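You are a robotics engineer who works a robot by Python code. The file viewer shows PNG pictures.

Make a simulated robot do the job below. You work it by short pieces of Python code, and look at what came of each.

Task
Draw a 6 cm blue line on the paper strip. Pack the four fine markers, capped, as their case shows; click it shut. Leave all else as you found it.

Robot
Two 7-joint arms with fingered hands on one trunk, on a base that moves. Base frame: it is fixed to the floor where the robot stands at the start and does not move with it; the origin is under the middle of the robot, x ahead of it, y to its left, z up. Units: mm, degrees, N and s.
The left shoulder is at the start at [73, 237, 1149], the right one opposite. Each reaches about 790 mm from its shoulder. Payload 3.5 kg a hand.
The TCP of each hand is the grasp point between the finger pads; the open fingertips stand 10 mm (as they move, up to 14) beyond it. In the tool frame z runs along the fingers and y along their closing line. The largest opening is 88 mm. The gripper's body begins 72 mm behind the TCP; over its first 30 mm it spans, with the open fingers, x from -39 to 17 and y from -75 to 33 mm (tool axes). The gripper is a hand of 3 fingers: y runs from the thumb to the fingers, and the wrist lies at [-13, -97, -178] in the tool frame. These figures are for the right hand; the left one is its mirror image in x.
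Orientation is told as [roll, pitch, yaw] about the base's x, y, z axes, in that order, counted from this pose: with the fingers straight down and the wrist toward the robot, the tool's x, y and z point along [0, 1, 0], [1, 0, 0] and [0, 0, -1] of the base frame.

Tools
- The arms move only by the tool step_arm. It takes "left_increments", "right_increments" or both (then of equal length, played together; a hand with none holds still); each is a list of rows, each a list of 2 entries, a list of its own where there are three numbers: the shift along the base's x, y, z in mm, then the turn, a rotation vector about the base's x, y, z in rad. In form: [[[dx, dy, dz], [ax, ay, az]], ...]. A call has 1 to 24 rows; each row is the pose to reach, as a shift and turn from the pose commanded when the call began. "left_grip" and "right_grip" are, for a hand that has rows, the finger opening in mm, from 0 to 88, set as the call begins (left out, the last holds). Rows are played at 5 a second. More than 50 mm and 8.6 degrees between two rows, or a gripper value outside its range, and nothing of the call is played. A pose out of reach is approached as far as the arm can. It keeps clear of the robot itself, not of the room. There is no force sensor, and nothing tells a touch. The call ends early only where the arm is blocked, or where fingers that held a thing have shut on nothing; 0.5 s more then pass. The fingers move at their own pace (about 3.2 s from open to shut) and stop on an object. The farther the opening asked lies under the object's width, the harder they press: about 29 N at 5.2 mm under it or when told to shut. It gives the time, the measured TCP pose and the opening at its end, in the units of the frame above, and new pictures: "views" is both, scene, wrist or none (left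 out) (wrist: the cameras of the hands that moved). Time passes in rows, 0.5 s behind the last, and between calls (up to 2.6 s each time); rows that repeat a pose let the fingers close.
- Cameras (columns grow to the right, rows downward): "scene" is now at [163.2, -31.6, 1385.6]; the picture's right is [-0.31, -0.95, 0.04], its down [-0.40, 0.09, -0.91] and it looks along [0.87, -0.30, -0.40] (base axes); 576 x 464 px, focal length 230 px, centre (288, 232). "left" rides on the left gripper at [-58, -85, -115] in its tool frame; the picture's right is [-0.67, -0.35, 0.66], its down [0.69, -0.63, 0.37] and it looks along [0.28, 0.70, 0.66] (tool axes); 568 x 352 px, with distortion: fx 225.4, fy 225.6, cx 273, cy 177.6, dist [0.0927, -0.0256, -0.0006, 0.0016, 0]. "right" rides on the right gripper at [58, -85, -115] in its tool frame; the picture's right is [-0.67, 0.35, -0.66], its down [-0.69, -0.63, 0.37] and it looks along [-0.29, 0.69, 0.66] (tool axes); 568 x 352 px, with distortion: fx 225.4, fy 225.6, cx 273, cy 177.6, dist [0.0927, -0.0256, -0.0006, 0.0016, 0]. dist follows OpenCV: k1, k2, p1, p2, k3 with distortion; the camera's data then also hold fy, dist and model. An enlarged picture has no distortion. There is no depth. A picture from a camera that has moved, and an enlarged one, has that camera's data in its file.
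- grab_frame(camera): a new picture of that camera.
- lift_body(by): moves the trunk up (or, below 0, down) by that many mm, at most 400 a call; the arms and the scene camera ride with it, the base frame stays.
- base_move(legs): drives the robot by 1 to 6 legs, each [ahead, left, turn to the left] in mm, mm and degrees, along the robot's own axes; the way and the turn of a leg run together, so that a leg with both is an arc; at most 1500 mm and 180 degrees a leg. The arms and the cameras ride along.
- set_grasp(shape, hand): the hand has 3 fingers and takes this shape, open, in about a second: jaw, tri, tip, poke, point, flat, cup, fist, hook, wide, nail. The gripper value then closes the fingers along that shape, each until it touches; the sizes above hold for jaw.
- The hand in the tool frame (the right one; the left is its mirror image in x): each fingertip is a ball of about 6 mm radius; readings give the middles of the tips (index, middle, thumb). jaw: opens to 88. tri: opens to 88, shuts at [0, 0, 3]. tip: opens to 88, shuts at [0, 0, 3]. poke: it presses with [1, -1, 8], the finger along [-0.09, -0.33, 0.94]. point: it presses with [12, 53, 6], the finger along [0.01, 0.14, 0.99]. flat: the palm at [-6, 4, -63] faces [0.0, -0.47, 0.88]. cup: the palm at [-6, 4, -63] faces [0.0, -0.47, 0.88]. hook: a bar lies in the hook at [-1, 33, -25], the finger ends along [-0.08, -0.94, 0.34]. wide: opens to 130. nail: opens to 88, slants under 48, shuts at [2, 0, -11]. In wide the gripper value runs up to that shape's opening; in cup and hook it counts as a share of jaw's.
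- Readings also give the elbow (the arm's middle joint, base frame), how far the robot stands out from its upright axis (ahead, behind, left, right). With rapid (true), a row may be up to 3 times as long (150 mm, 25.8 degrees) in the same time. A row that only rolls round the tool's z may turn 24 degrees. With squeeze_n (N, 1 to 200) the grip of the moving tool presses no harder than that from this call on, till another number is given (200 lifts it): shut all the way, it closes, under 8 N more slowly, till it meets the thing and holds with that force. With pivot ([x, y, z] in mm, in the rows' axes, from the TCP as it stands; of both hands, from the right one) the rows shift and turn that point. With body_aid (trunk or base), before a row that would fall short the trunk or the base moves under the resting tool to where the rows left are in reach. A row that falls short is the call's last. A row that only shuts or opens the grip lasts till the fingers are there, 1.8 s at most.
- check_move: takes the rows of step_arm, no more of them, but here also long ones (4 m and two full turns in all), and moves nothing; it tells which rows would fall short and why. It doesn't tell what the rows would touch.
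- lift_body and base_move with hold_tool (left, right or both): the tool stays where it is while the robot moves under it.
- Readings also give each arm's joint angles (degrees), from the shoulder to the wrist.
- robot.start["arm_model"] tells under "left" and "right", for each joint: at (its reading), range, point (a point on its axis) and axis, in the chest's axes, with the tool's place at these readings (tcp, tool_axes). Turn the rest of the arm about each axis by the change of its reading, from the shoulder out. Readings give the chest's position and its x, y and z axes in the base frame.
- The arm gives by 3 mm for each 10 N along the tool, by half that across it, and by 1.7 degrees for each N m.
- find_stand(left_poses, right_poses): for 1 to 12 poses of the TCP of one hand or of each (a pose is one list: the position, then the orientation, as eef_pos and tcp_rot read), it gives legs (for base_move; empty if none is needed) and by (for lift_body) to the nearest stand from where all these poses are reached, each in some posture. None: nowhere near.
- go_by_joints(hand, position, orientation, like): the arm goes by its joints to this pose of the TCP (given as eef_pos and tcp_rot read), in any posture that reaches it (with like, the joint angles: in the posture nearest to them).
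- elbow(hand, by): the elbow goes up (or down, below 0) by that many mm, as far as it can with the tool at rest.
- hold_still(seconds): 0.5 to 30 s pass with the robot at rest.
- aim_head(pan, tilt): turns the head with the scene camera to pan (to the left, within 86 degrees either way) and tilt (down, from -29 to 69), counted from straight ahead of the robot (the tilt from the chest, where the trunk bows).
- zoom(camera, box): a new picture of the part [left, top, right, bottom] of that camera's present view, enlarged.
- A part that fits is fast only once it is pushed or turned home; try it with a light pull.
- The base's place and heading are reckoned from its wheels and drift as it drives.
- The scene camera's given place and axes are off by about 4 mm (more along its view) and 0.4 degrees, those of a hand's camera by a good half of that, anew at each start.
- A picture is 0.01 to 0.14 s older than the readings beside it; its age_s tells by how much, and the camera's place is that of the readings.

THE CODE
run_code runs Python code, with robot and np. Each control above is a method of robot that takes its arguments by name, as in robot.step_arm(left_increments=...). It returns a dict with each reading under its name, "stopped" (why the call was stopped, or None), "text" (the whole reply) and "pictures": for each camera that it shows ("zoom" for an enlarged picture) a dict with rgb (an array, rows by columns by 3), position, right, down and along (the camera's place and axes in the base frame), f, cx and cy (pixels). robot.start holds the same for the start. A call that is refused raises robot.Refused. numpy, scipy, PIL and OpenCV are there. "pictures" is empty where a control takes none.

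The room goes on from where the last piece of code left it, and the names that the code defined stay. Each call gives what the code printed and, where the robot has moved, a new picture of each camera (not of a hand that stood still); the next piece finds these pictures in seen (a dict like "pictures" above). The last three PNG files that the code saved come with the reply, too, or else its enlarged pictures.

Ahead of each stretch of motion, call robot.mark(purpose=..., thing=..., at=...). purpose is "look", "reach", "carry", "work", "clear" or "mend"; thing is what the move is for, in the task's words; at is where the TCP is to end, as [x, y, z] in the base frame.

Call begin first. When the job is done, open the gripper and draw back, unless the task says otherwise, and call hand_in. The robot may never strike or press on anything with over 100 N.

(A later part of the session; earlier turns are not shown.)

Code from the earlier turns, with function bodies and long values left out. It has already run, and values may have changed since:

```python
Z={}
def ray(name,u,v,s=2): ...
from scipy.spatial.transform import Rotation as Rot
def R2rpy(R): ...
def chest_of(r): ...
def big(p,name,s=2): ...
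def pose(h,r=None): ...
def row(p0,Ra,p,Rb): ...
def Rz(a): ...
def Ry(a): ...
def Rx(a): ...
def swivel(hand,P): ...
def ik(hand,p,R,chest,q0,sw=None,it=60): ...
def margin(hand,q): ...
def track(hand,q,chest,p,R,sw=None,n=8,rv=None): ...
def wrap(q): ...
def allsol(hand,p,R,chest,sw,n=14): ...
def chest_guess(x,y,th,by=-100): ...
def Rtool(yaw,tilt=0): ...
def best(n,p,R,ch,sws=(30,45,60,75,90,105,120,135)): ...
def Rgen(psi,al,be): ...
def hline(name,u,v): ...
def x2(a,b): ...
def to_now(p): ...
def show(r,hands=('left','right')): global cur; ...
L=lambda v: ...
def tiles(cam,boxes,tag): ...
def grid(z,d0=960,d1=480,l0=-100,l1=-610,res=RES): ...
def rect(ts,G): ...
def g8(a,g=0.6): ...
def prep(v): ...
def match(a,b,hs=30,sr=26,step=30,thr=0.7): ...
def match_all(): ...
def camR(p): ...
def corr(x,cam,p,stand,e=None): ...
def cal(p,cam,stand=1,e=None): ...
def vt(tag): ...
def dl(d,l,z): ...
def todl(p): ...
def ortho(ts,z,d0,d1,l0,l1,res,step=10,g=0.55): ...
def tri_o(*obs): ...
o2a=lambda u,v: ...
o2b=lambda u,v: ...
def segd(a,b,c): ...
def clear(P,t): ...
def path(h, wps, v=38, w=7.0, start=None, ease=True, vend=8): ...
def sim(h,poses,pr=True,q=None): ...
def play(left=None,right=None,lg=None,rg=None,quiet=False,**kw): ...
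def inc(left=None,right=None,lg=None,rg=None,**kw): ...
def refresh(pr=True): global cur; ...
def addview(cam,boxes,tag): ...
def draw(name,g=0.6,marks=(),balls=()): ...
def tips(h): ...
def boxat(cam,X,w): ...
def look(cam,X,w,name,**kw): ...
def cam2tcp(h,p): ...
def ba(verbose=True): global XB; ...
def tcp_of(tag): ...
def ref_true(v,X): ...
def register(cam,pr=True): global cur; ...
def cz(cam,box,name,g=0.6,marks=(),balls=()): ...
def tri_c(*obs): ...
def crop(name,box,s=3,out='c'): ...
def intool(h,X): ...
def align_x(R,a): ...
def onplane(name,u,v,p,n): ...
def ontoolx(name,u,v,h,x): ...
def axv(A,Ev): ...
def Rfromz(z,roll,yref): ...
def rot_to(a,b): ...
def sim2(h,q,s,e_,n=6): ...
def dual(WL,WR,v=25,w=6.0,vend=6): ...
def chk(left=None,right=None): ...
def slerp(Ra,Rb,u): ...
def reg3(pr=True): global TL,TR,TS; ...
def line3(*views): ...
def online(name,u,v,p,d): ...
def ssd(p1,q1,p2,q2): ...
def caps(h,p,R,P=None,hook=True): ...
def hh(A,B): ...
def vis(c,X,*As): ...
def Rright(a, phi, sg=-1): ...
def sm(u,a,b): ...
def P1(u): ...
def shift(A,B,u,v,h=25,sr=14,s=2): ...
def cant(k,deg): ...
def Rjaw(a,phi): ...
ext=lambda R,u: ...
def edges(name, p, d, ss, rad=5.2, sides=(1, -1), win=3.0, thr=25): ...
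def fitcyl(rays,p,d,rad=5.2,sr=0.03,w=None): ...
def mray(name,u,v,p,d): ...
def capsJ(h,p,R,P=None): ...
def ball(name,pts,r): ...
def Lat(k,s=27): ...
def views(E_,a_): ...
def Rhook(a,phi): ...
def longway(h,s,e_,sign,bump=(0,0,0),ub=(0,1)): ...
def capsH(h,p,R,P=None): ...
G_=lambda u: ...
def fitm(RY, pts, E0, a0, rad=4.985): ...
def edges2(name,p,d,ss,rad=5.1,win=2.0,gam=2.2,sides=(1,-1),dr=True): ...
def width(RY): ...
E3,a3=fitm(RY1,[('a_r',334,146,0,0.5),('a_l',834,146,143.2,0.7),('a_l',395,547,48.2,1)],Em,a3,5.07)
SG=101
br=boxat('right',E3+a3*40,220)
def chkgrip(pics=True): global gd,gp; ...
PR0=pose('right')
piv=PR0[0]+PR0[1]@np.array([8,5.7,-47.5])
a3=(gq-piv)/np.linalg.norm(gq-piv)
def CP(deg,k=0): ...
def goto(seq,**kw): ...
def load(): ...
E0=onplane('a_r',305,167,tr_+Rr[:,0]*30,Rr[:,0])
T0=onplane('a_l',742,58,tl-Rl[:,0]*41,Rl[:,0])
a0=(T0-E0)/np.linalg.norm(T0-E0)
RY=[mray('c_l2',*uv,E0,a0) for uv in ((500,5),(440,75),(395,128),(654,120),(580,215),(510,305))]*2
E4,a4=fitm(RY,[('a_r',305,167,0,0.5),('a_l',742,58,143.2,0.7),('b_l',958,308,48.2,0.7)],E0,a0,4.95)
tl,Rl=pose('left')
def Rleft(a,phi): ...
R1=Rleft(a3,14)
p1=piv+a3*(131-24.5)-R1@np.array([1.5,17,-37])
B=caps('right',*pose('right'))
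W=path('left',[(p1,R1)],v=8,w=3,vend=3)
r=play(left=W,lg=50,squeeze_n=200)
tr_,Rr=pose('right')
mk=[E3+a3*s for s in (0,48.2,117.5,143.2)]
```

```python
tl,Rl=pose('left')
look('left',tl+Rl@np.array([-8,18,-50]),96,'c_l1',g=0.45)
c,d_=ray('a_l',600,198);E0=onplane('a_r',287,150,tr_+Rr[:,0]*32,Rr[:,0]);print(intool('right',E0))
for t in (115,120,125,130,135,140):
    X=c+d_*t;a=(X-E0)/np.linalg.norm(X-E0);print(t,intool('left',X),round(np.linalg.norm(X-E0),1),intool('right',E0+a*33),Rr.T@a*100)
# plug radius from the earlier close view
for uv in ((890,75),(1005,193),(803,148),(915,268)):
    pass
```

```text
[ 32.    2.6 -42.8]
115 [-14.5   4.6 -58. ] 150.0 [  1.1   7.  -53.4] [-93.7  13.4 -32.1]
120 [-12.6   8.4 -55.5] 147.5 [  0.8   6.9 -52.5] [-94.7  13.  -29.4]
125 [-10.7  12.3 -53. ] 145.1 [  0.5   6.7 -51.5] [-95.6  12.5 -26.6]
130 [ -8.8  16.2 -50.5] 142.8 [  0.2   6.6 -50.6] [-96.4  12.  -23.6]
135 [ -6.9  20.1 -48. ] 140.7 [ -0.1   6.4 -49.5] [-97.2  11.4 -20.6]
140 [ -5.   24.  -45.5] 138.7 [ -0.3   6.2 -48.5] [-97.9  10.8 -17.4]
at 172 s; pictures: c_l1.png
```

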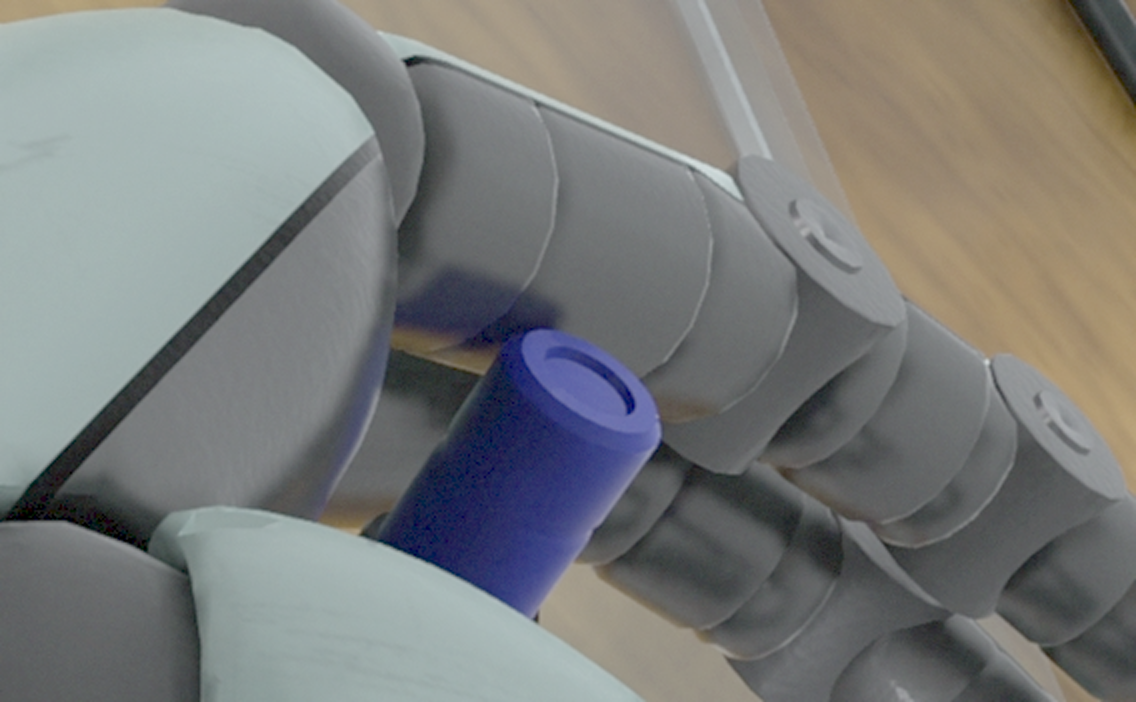

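```python
T0=c+d_*130.5;a3=(T0-E0)/np.linalg.norm(T0-E0);E3=T0-a3*143.2
r=robot.set_grasp(shape='hook',hand='left');show(r)
reg3(False);tl,Rl=pose('left')
mk=[E3+a3*s for s in (0,48.2,117.5,143.2)];look('left',E3+a3*110,300,'b_l',marks=mk)
aL=np.array([-0.985,-0.02,0.17]);aL/=np.linalg.norm(aL)
R1=rot_to(Rl@aL,a3)@Rl;SH=105
PH=lambda y,z,s=SH:(E3+a3*s-R1@np.array([1.5,y,z]),R1)
W=path('left',[PH(18.5,-40,128),PH(18.5,-39.5)],v=9,w=4,vend=4);print(len(W))
B=caps('right',*pose('right'));print(hh(capsH('left',*PH(18.5,-39.5)),B),hh(caps('left',*PH(7,-47)),B));sim('left',W)
r=play(left=W,lg=48);show(r,['right'])
reg3(False)
look('left',E3+a3*110,300,'a_l',marks=mk);cz('right',br,'a_r',marks=mk);print(intool('left',E3+a3*SH))
```

```text
t 173.5 stopped: None
  left [763.8, -137.7, 949.6] [-75.4, 28.4, 64.9] w 40.0 q [130.6, 48.8, -111.4, 123.6, 99.7, -123.9, -73.6] elb [673.1, 94.2, 1187.4] l -181 sw 126 tips [[-6.8, 27.7, -14.0], [9.5, 32.3, -7.6], [-39.7, 41.4, -35.6]]
  right [728.9, -117.8, 831.5] [-46.7, -2.8, 130.2] w 0.0 q [78.6, 8.1, -32.7, 61.0, 125.7, -99.2, -94.0] elb [424.6, -333.2, 901.9] l -474 sw 39 tips [[5.9, -1.8, -55.0], [-8.5, -2.1, -56.8], [33.0, 43.9, -36.8]]
  chest [241.5, -8.7, 1035.8] [0.8227, -0.4894, -0.2893] base [191.7, 20.7, -30.8] [651.0, 264.0, 379.0, 306.0]
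9
(np.float64(8.391912360345259), 'palm', 'palm') (np.float64(6.28458850952849), 'palm', 'palm')
sim 9 rows; end q [ 134.   33. -123.  119.  108. -131.  -44.] sw 139.0 min margin/obst/sw/wall [ 21. 126. 127. 172.]
t 175.8 stopped: None
  left [749.5, -140.8, 938.2] [-92.1, 29.8, 65.0] w 21.3 q [135.0, 32.6, -123.4, 119.1, 108.1, -130.9, -43.7] elb [636.3, 19.4, 1187.9] l -235 sw 140 tips [[-6.1, 10.4, -27.4], [8.9, 11.2, -23.1], [-41.4, 40.8, -34.5]]
  chest [241.4, -9.0, 1035.8] [0.8227, -0.4893, -0.2894] base [191.7, 20.7, -30.8] [651.0, 264.0, 300.0, 306.0]
["left joints allow a turn about the tool's z of: [40.0, -330.0]"]
t 175.8 stopped: None
  right [728.9, -118.1, 831.5] [-46.8, -2.8, 130.2] w 0.0 q [78.6, 8.1, -32.7, 60.9, 125.7, -99.2, -94.0] elb [424.6, -333.2, 901.9] l -474 sw 39 tips [[5.8, -3.2, -55.8], [-8.5, -2.1, -56.8], [33.7, 44.5, -35.7]]
  chest [241.4, -9.0, 1035.8] [0.8227, -0.4893, -0.2894] base [191.7, 20.7, -30.8] [651.0, 264.0, 300.0, 306.0]
["left joints allow a turn about the tool's z of: [40.0, -330.0]"]
[  0.5  18.3 -40.5]
at 176 s; pictures: scene, left, b_l.png, a_l.png, a_r.png
```

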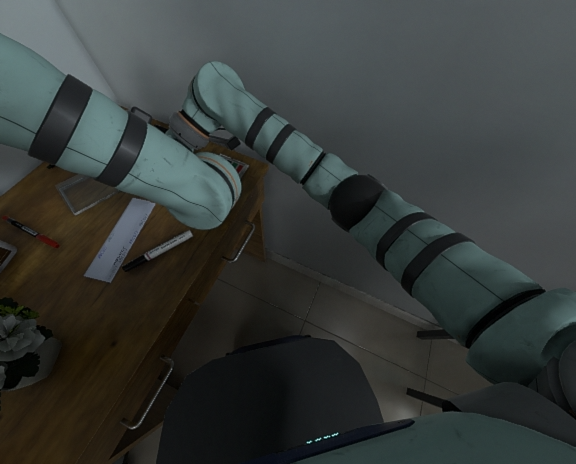

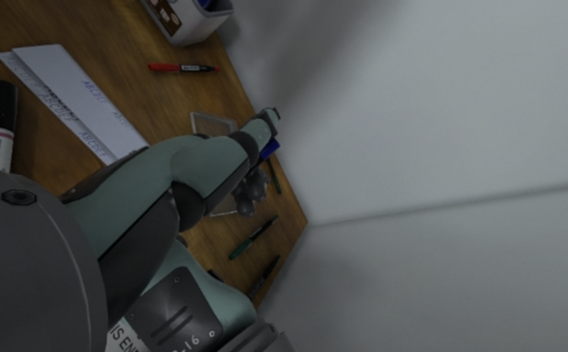

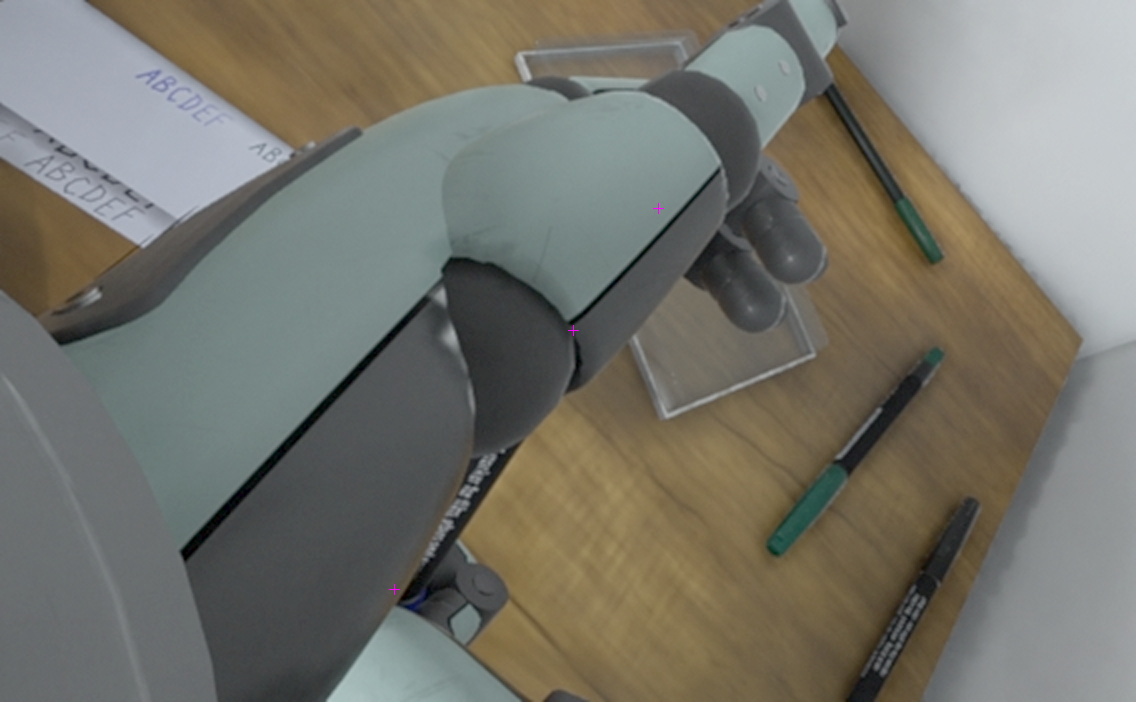

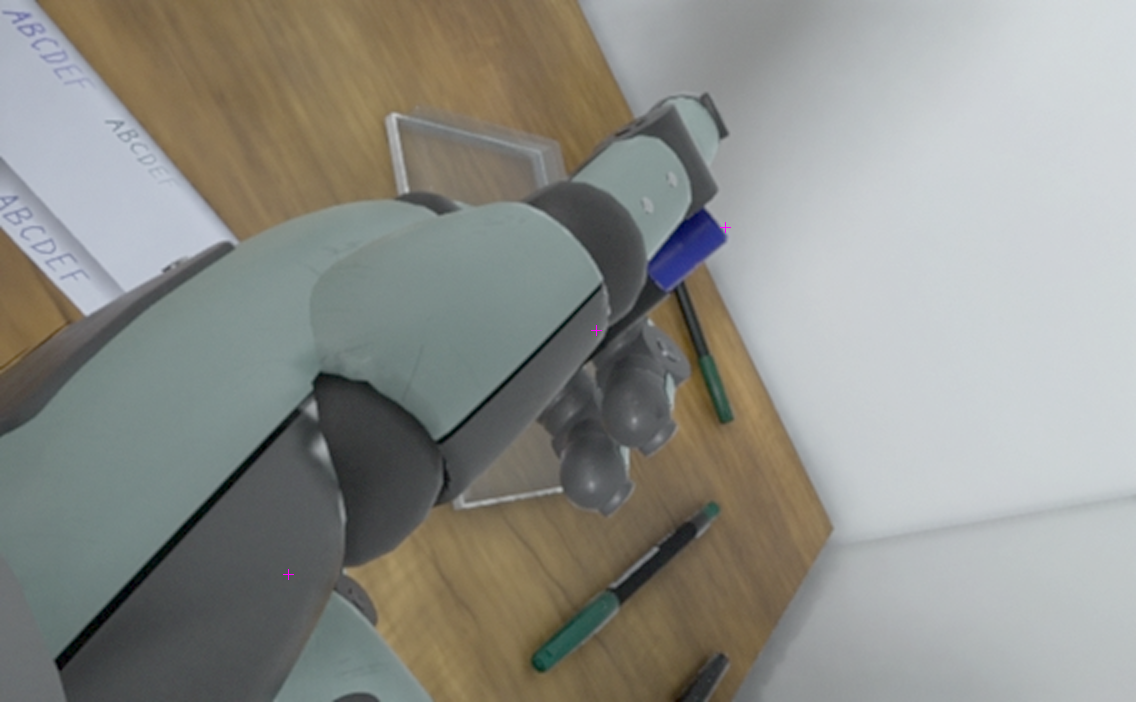

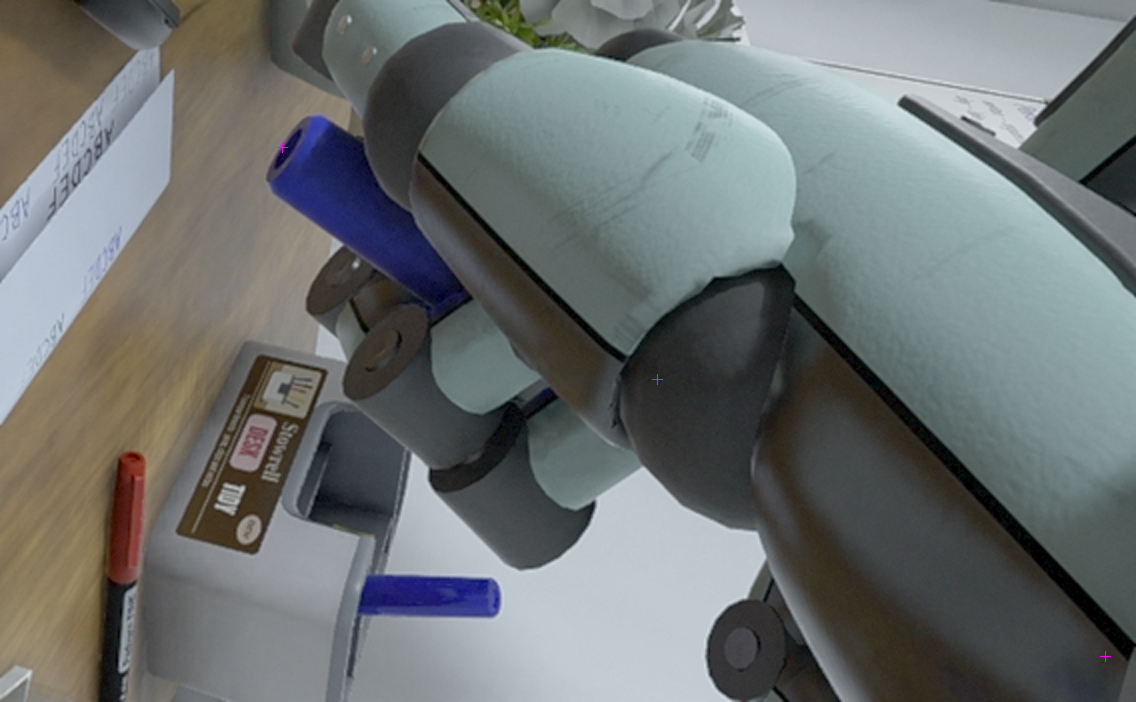

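```python
yz=[(17.8,-40),(17,-40.4),(16.2,-40.8),(15.4,-41.2),(14.5,-41.6),(13.3,-42),(12,-42.4),(10.5,-43.2),(8.5,-45),(7,-46.5)]
r=play(left=[PH(*a) for a in yz],lg=0,squeeze_n=200);show(r,['right'])
reg3(False)
look('left',E3+a3*110,300,'a_l',marks=mk);cz('right',br,'a_r',marks=mk);print(intool('left',E3+a3*SH))
```

```text
t 178.2 stopped: None
  left [761.1, -132.0, 934.7] [-92.2, 30.0, 65.2] w 0.0 q [133.8, 34.7, -124.1, 119.5, 105.4, -130.5, -44.5] elb [646.2, 24.8, 1184.3] l -234 sw 139 tips [[-7.1, -0.2, -53.4], [8.7, -0.9, -55.7], [-32.6, 43.9, -36.1]]
  chest [241.4, -8.9, 1035.8] [0.8227, -0.4894, -0.2893] base [191.7, 20.7, -30.8] [650.0, 264.0, 312.0, 306.0]
["left joints allow a turn about the tool's z of: [50.0, -330.0]"]
t 178.2 stopped: None
  right [728.9, -117.9, 831.6] [-46.8, -2.8, 130.1] w 0.0 q [78.6, 8.1, -32.7, 61.0, 125.7, -99.1, -94.0] elb [424.6, -333.2, 901.9] l -474 sw 39 tips [[5.5, -1.7, -55.2], [-9.1, -2.0, -56.9], [33.7, 44.5, -35.7]]
  chest [241.4, -8.9, 1035.8] [0.8227, -0.4894, -0.2893] base [191.7, 20.7, -30.8] [650.0, 264.0, 312.0, 306.0]
["left joints allow a turn about the tool's z of: [50.0, -330.0]"]
[  3.2   5.8 -46.4]
at 178 s; pictures: scene, left, a_l.png, a_r.png
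```

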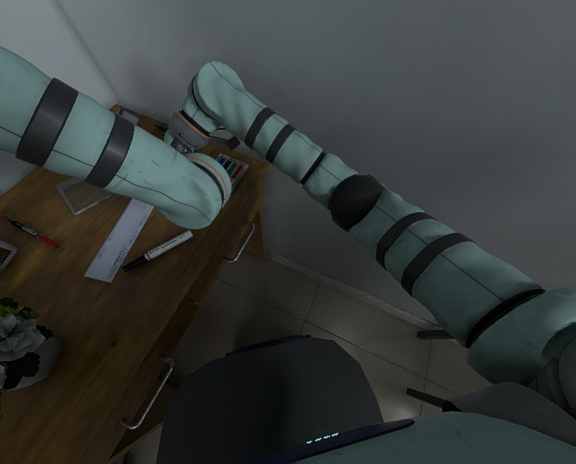

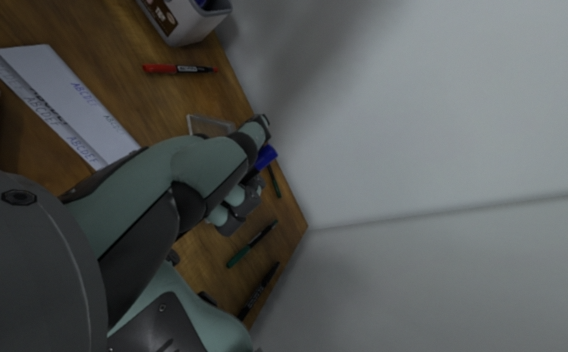

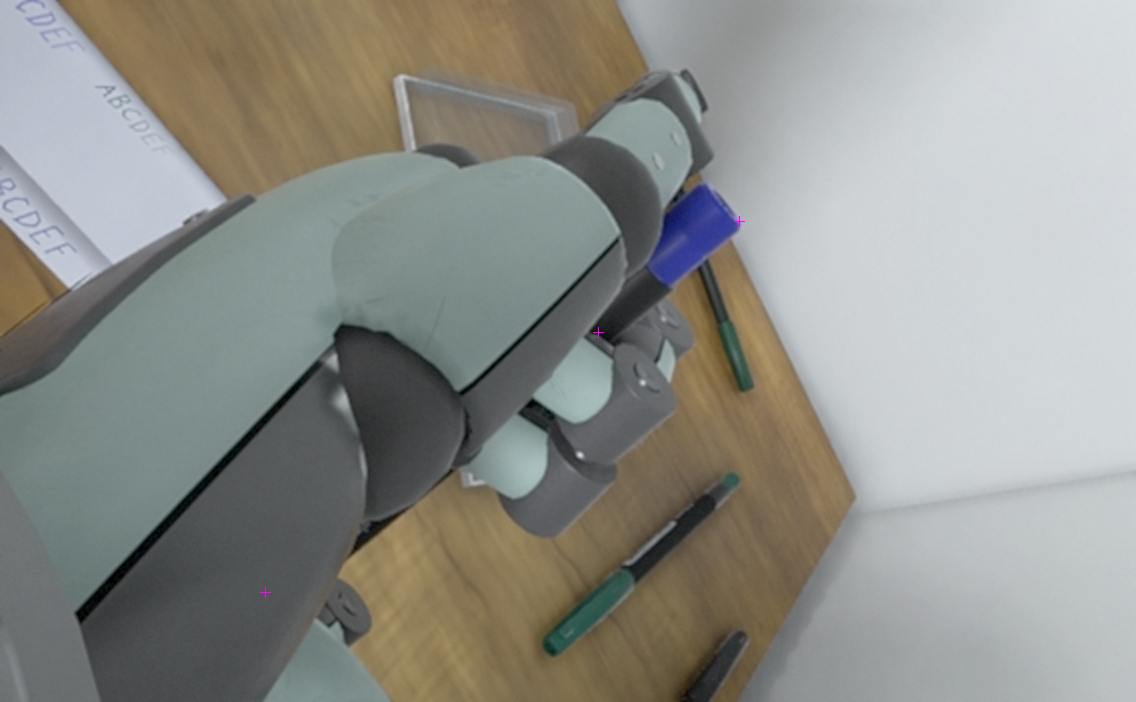

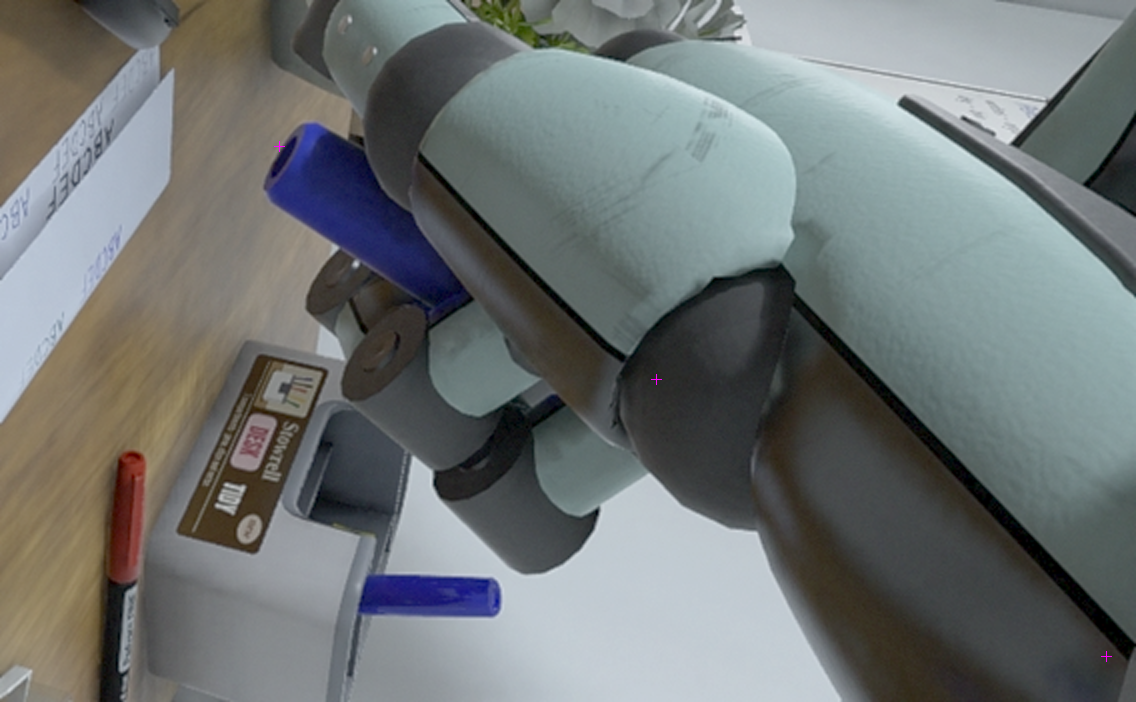

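```python
PL1=pose('left');PR1=pose('right');un=lambda v:np.array(v,float)/np.linalg.norm(v)
rR=np.array([0.3,5.6,-49.5]);gR=PR1[0]+PR1[1]@rR;rL0=np.array([0,7,-47.]);rL1=np.array([0,5.8,-49.]);gL=PL1[0]+PL1[1]@rL0
a0=un(gL-gR);D0=np.linalg.norm(gL-gR);print(D0,PR1[1].T@a0*100,PL1[1].T@a0*100)
QR=rot_to(a0,PR1[1]@un([-0.95,0.31,0.0]));QL=rot_to(un([-0.92,-0.38,-0.05]),PL1[1].T@a0)
def CP(cr,cl,k=0):
    Q=ext(QR,cr);R=Q@PL1[1]@ext(QL,cl);return gR+Q@a0*(D0+k)-R@(rL0+(rL1-rL0)*min(cl,1)),R
state=[0,0,0]
def load():
    t,R=pose('right');rv=np.degrees(Rot.from_matrix(R@PR1[1].T).as_rotvec());dt=t-PR1[0];a=ext(QR,state[0])@a0
    F=R@((R.T@dt)/np.array([.15,.15,.3]));Mt=rv/1.7;MR=Mt+np.cross(t-gR,F)/1000;ML=MR+np.cross(-a*D0,F)/1000
    t2,R2=pose('left');c=CP(*state)
    with np.printoptions(precision=2):print('right give rot',R.T@rv,'shift',R.T@dt,'F along',round(F@a,1),'M_R',R.T@MR,'M_L',R2.T@ML,'\n left off',R2.T@(t2-c[0]),'along',round((t2-c[0])@a,2),R2.T@np.degrees(Rot.from_matrix(R2@c[1].T).as_rotvec()))
B=caps('right',*PR1);print([round(hh(caps('left',*CP(u,u)),B)[0]) for u in (0,.25,.5,.75,1,1.2)]);sim('left',[CP(u,u) for u in (.3,.6,1,1.2)])
print(np.degrees(Rot.from_matrix(CP(1,1)[1]@PL1[1].T).magnitude()))
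robot.mark(purpose='work',thing='cap of the blue marker',at=L(CP(1,1)[0]))
r=goto([(u,u,0) for u in (0.08,0.25,0.45,0.65,0.82,0.94,1)]);reg3(False);load()
bl2=boxat('left',pose('left')[0]+pose('left')[1]@np.array([10,5,-47]),300)
cz('left',bl2,'a_l');cz('right',br,'a_r');look('scene',gR+a0*30,130,'a_s');
```

```text
74.68350783294683 [-96.   15.  -23.4] [-99.   -1.2  14.2]
[8, 12, 15, 18, 20, 21]
sim 4 rows; end q [ 120.   63. -105.  132.   77.  -99.  -51.] sw 116.0 min margin/obst/sw/wall [ 12. 104. 116. 183.]
37.988724751850484
t 180.1 stopped: None
  left [765.1, -114.4, 919.4] [-79.2, 66.3, 73.3] w 0.0 q [123.6, 58.6, -107.7, 130.1, 83.1, -107.0, -49.4] elb [690.1, 147.1, 1156.1] l -139 sw 119 tips [[-5.7, -2.1, -55.9], [8.7, -0.9, -55.7], [-39.8, 40.7, -34.4]]
  right [728.4, -118.1, 831.1] [-46.5, -2.2, 130.3] w 0.0 q [78.8, 8.4, -32.9, 61.6, 125.4, -99.3, -93.4] elb [424.4, -334.6, 901.1] l -476 sw 40 tips [[6.6, -2.1, -55.5], [-8.9, -0.7, -55.5], [40.5, 41.0, -36.2]]
  chest [242.5, -8.7, 1034.9] [0.8223, -0.4892, -0.2908] base [191.7, 20.7, -30.8] [649.0, 264.0, 437.0, 305.0]
["left joints allow a turn about the tool's z of: [100.0, -280.0]"]
right give rot [ 0.31  0.38 -0.41] shift [ 0.53  0.26 -0.02] F along -2.9 M_R [ 0.1   0.4  -0.23] M_L [-0.05  0.1  -0.4 ] 
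 left off [-0.12  0.11  0.61] along 0.04 [0.33 0.11 0.87]
at 180 s; pictures: scene, left, a_l.png, a_r.png, a_s.png
```

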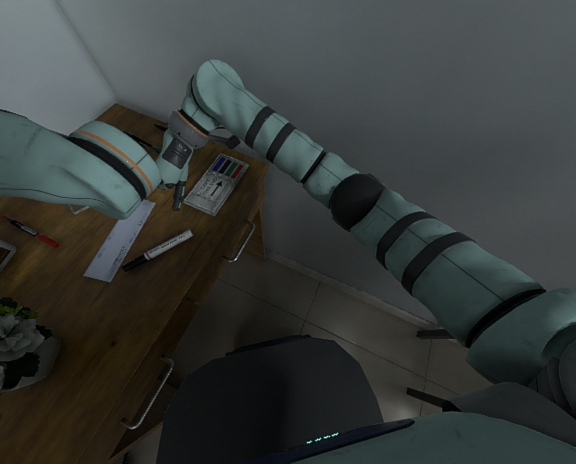

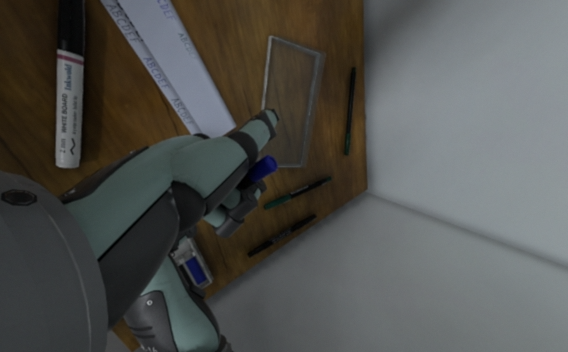

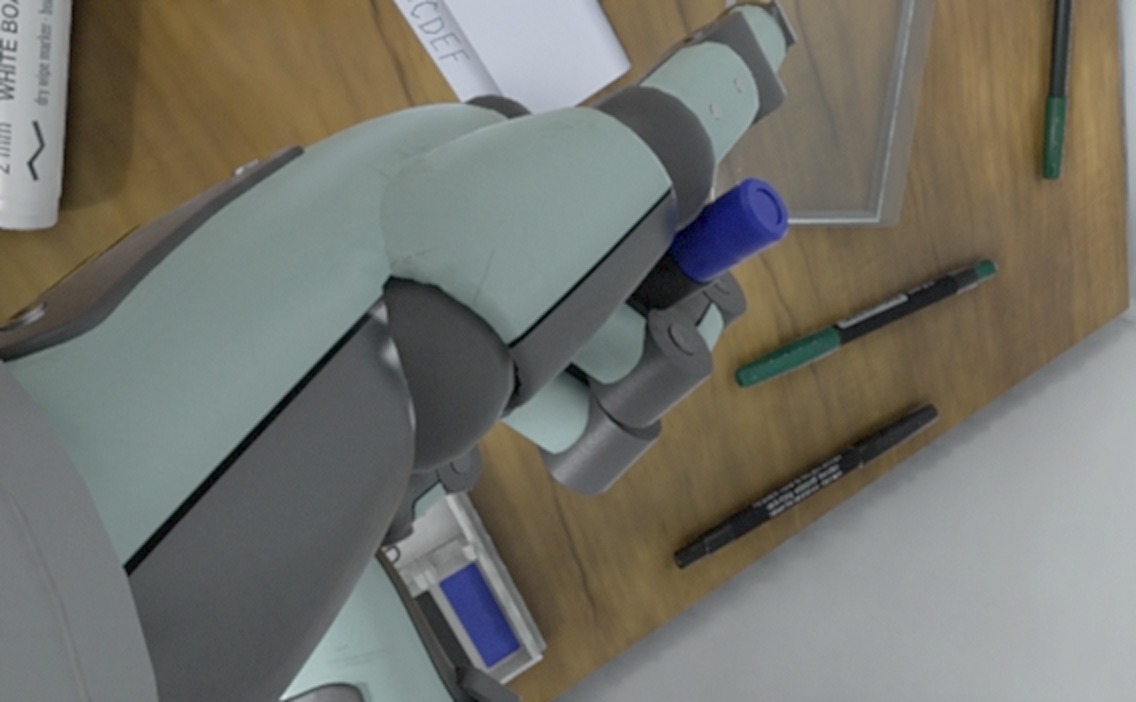

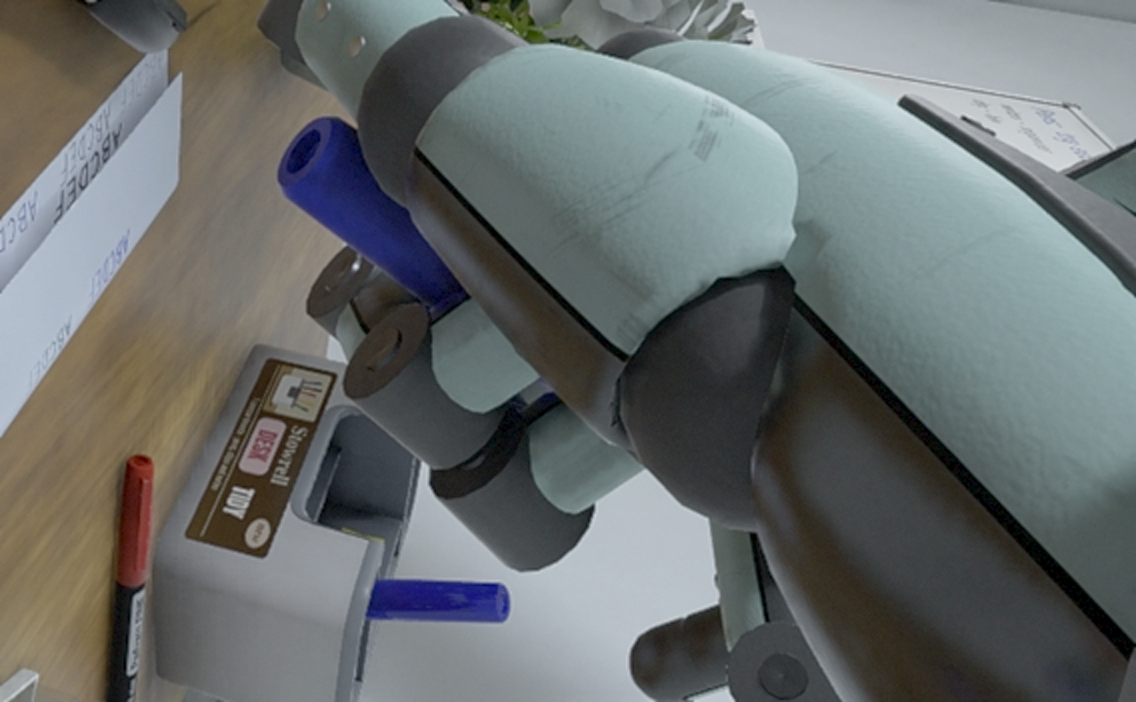

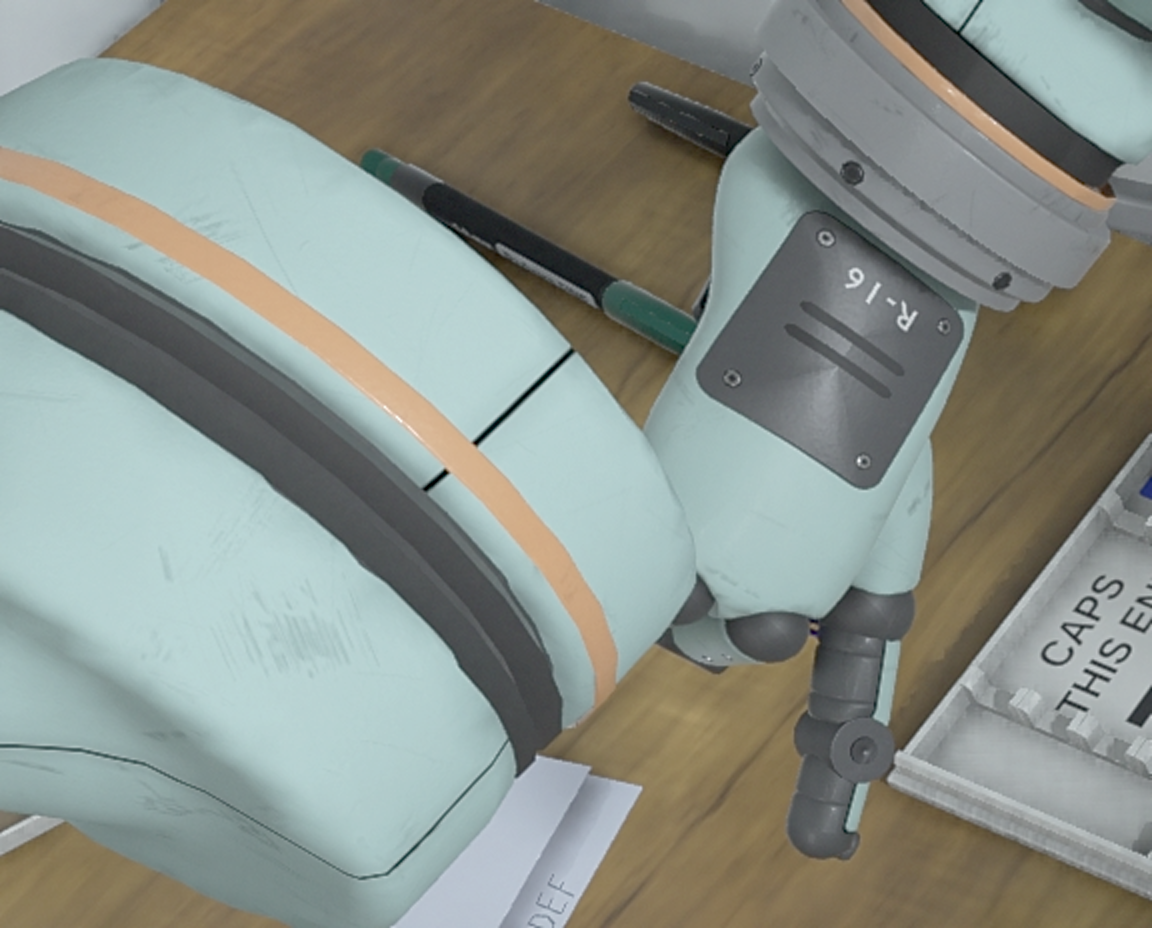

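```python
Z['p2_l']=Z['a_l'];Z['p2_r']=Z['a_r'];Z['p2_s']=Z['a_s'];bs=boxat('scene',gR+a0*30,130)
r=goto([(1,1,3),(1,1,8)]);reg3(False);load()
cz('left',bl2,'a_l');cz('right',br,'a_r');cz('scene',bs,'a_s')
print('tail',shift(Z['p2_l']['rgb'],Z['a_l']['rgb'],760,212,h=20,sr=60),'cap',shift(Z['p2_r']['rgb'],Z['a_r']['rgb'],308,160,h=25,sr=80),'palm',shift(Z['p2_s']['rgb'],Z['a_s']['rgb'],863,461,sr=30))
```

```text
t 180.9 stopped: None
  left [766.2, -111.2, 923.2] [-80.0, 66.6, 73.2] w 0.0 q [124.0, 59.8, -107.7, 130.8, 83.1, -107.0, -49.5] elb [691.0, 153.5, 1158.4] l -134 sw 119 tips [[-5.7, -2.1, -55.9], [8.7, -0.9, -55.7], [-42.0, 40.9, -34.7]]
  right [729.4, -115.1, 832.9] [-46.0, -2.3, 129.9] w 0.0 q [79.4, 8.2, -33.2, 61.3, 125.5, -99.2, -92.7] elb [424.1, -335.2, 905.8] l -476 sw 40 tips [[5.3, -2.6, -56.1], [-8.9, -0.7, -55.5], [41.2, 42.8, -35.8]]
  chest [242.6, -8.7, 1034.9] [0.8222, -0.4892, -0.2909] base [191.7, 20.7, -30.8] [649.0, 264.0, 443.0, 306.0]
["left joints allow a turn about the tool's z of: [100.0, -280.0]"]
right give rot [ 0.38  0.76 -0.32] shift [-2.05  1.17 -0.24] F along 15.4 M_R [-0.16 -0.23 -0.27] M_L [-0.05 -0.12  0.2 ] 
 left off [1.61 1.77 0.75] along -2.19 [ 0.29 -0.29  0.41]
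tail [-7.12, 4.25, 0.99] cap [8.79, 7.71, 0.96] palm [-17.64, -7.04, 0.98]
at 181 s; pictures: scene, left, a_l.png, a_r.png, a_s.png
```

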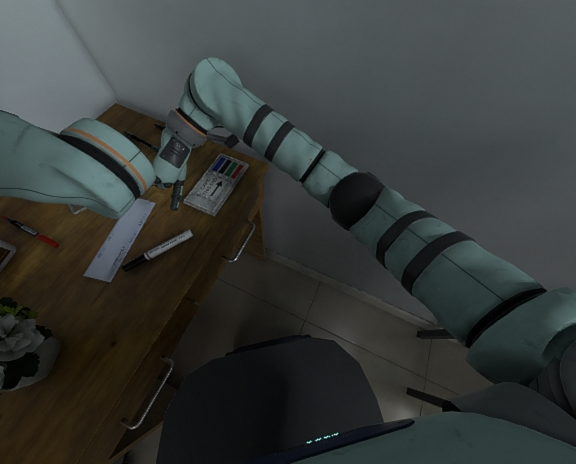

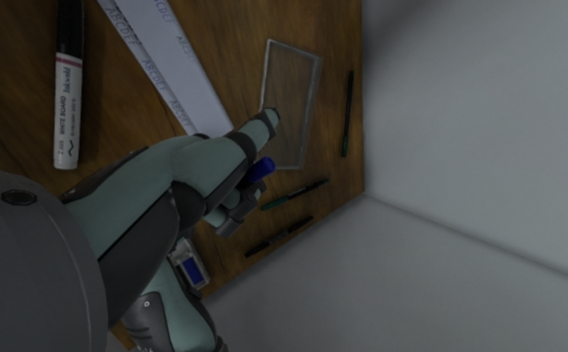

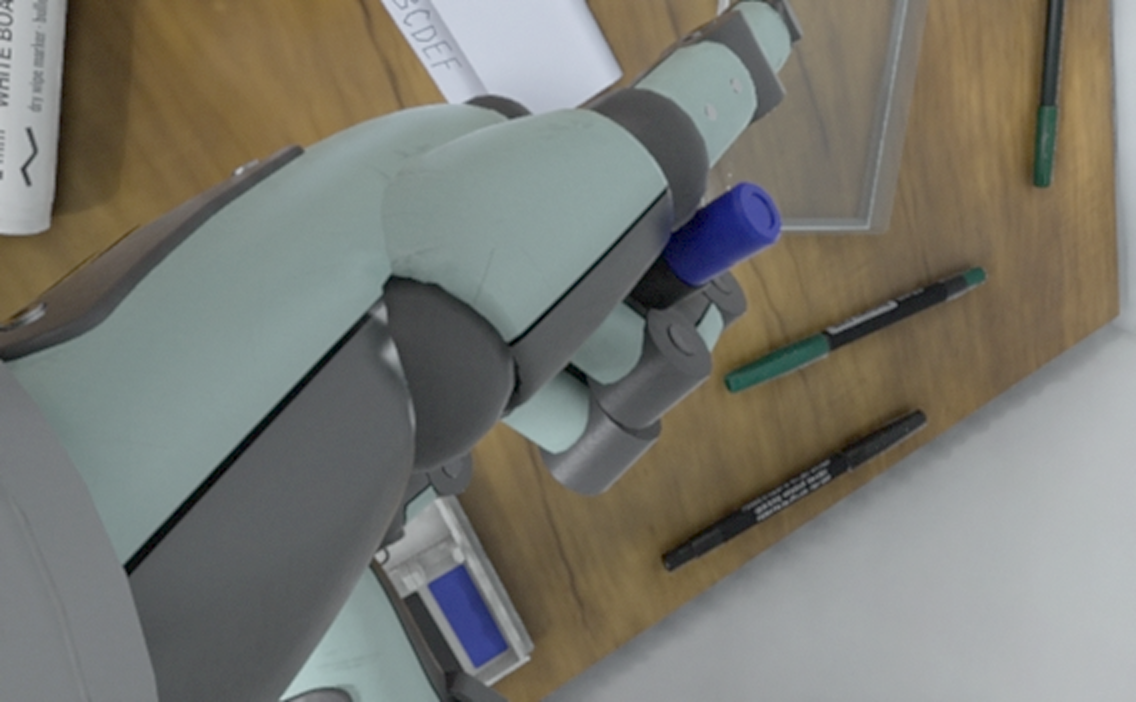

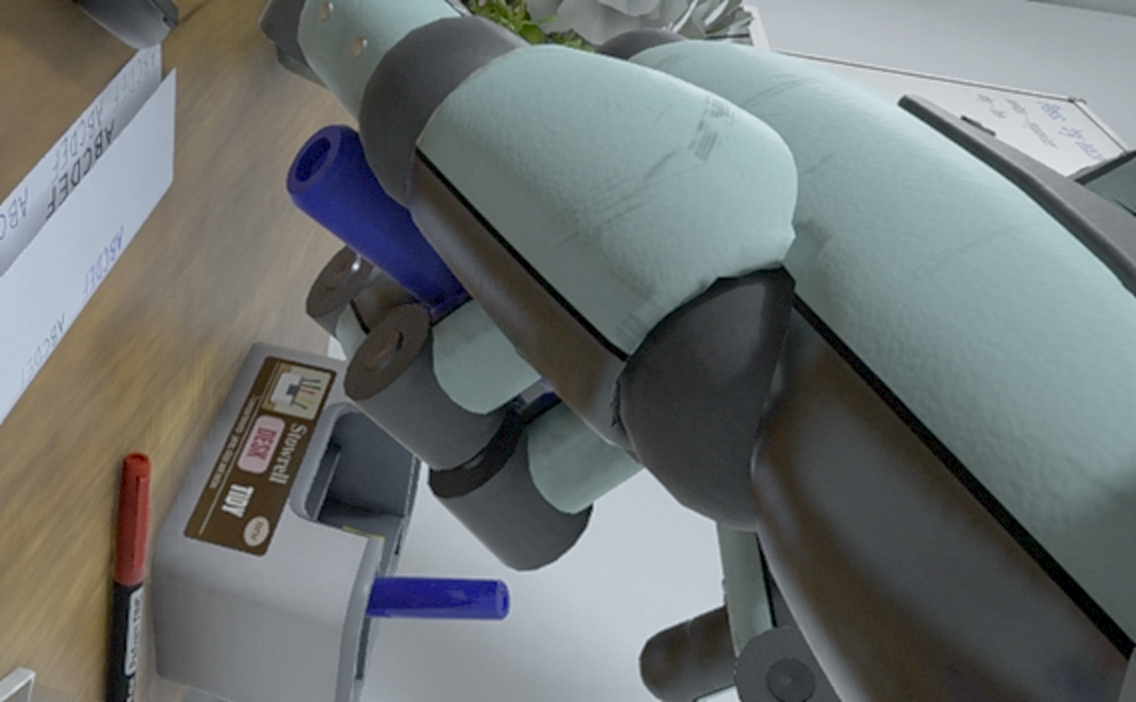

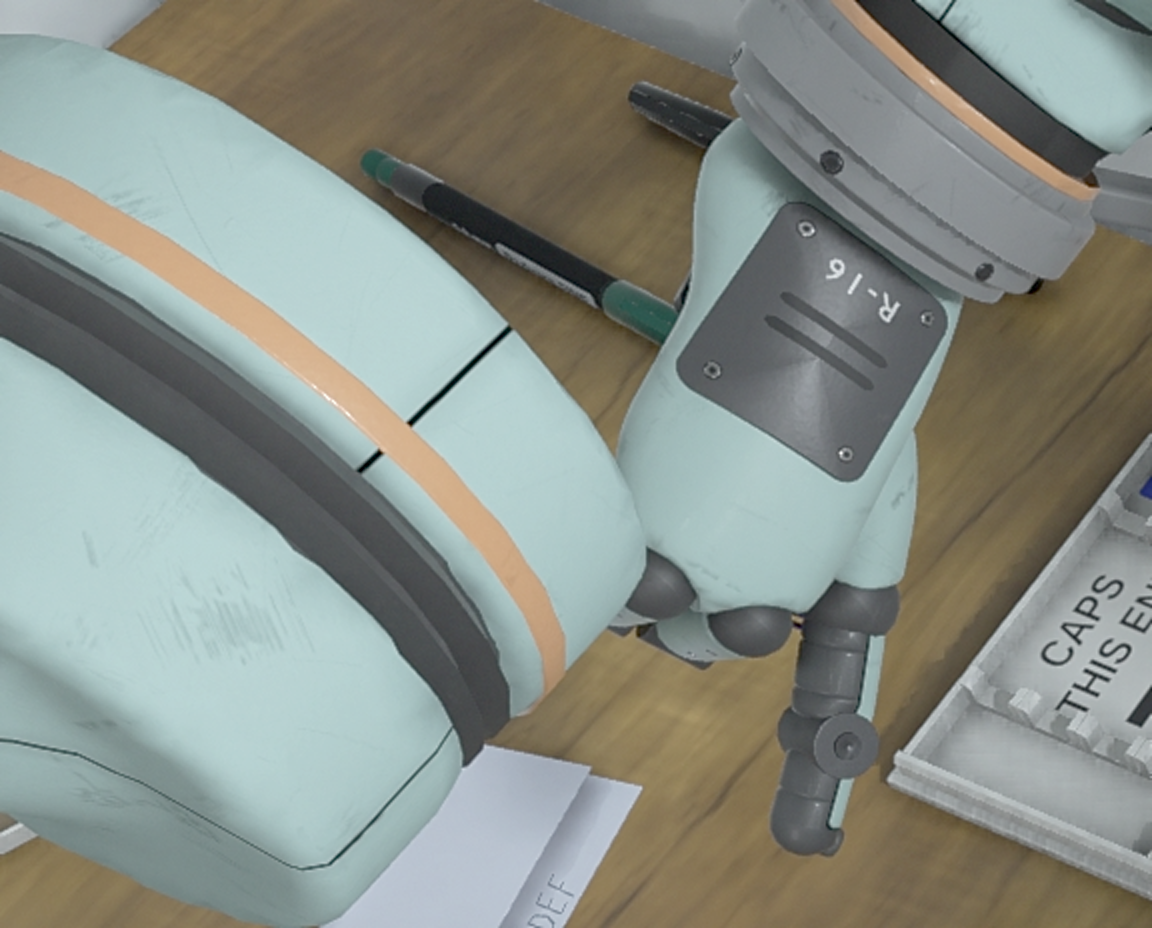

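```python
import inspect
print(state)
reg3(False);load()
cz('left',bl2,'a_l');cz('right',br,'a_r');cz('scene',bs,'a_s')
```

```text
[1, 1, 8]
right give rot [ 0.38  0.77 -0.32] shift [-2.06  1.16 -0.26] F along 15.5 M_R [-0.15 -0.23 -0.27] M_L [-0.05 -0.12  0.19] 
 left off [1.68 1.8  0.75] along -2.26 [ 0.3  -0.29  0.42]
at 181 s; pictures: a_l.png, a_r.png, a_s.png
```

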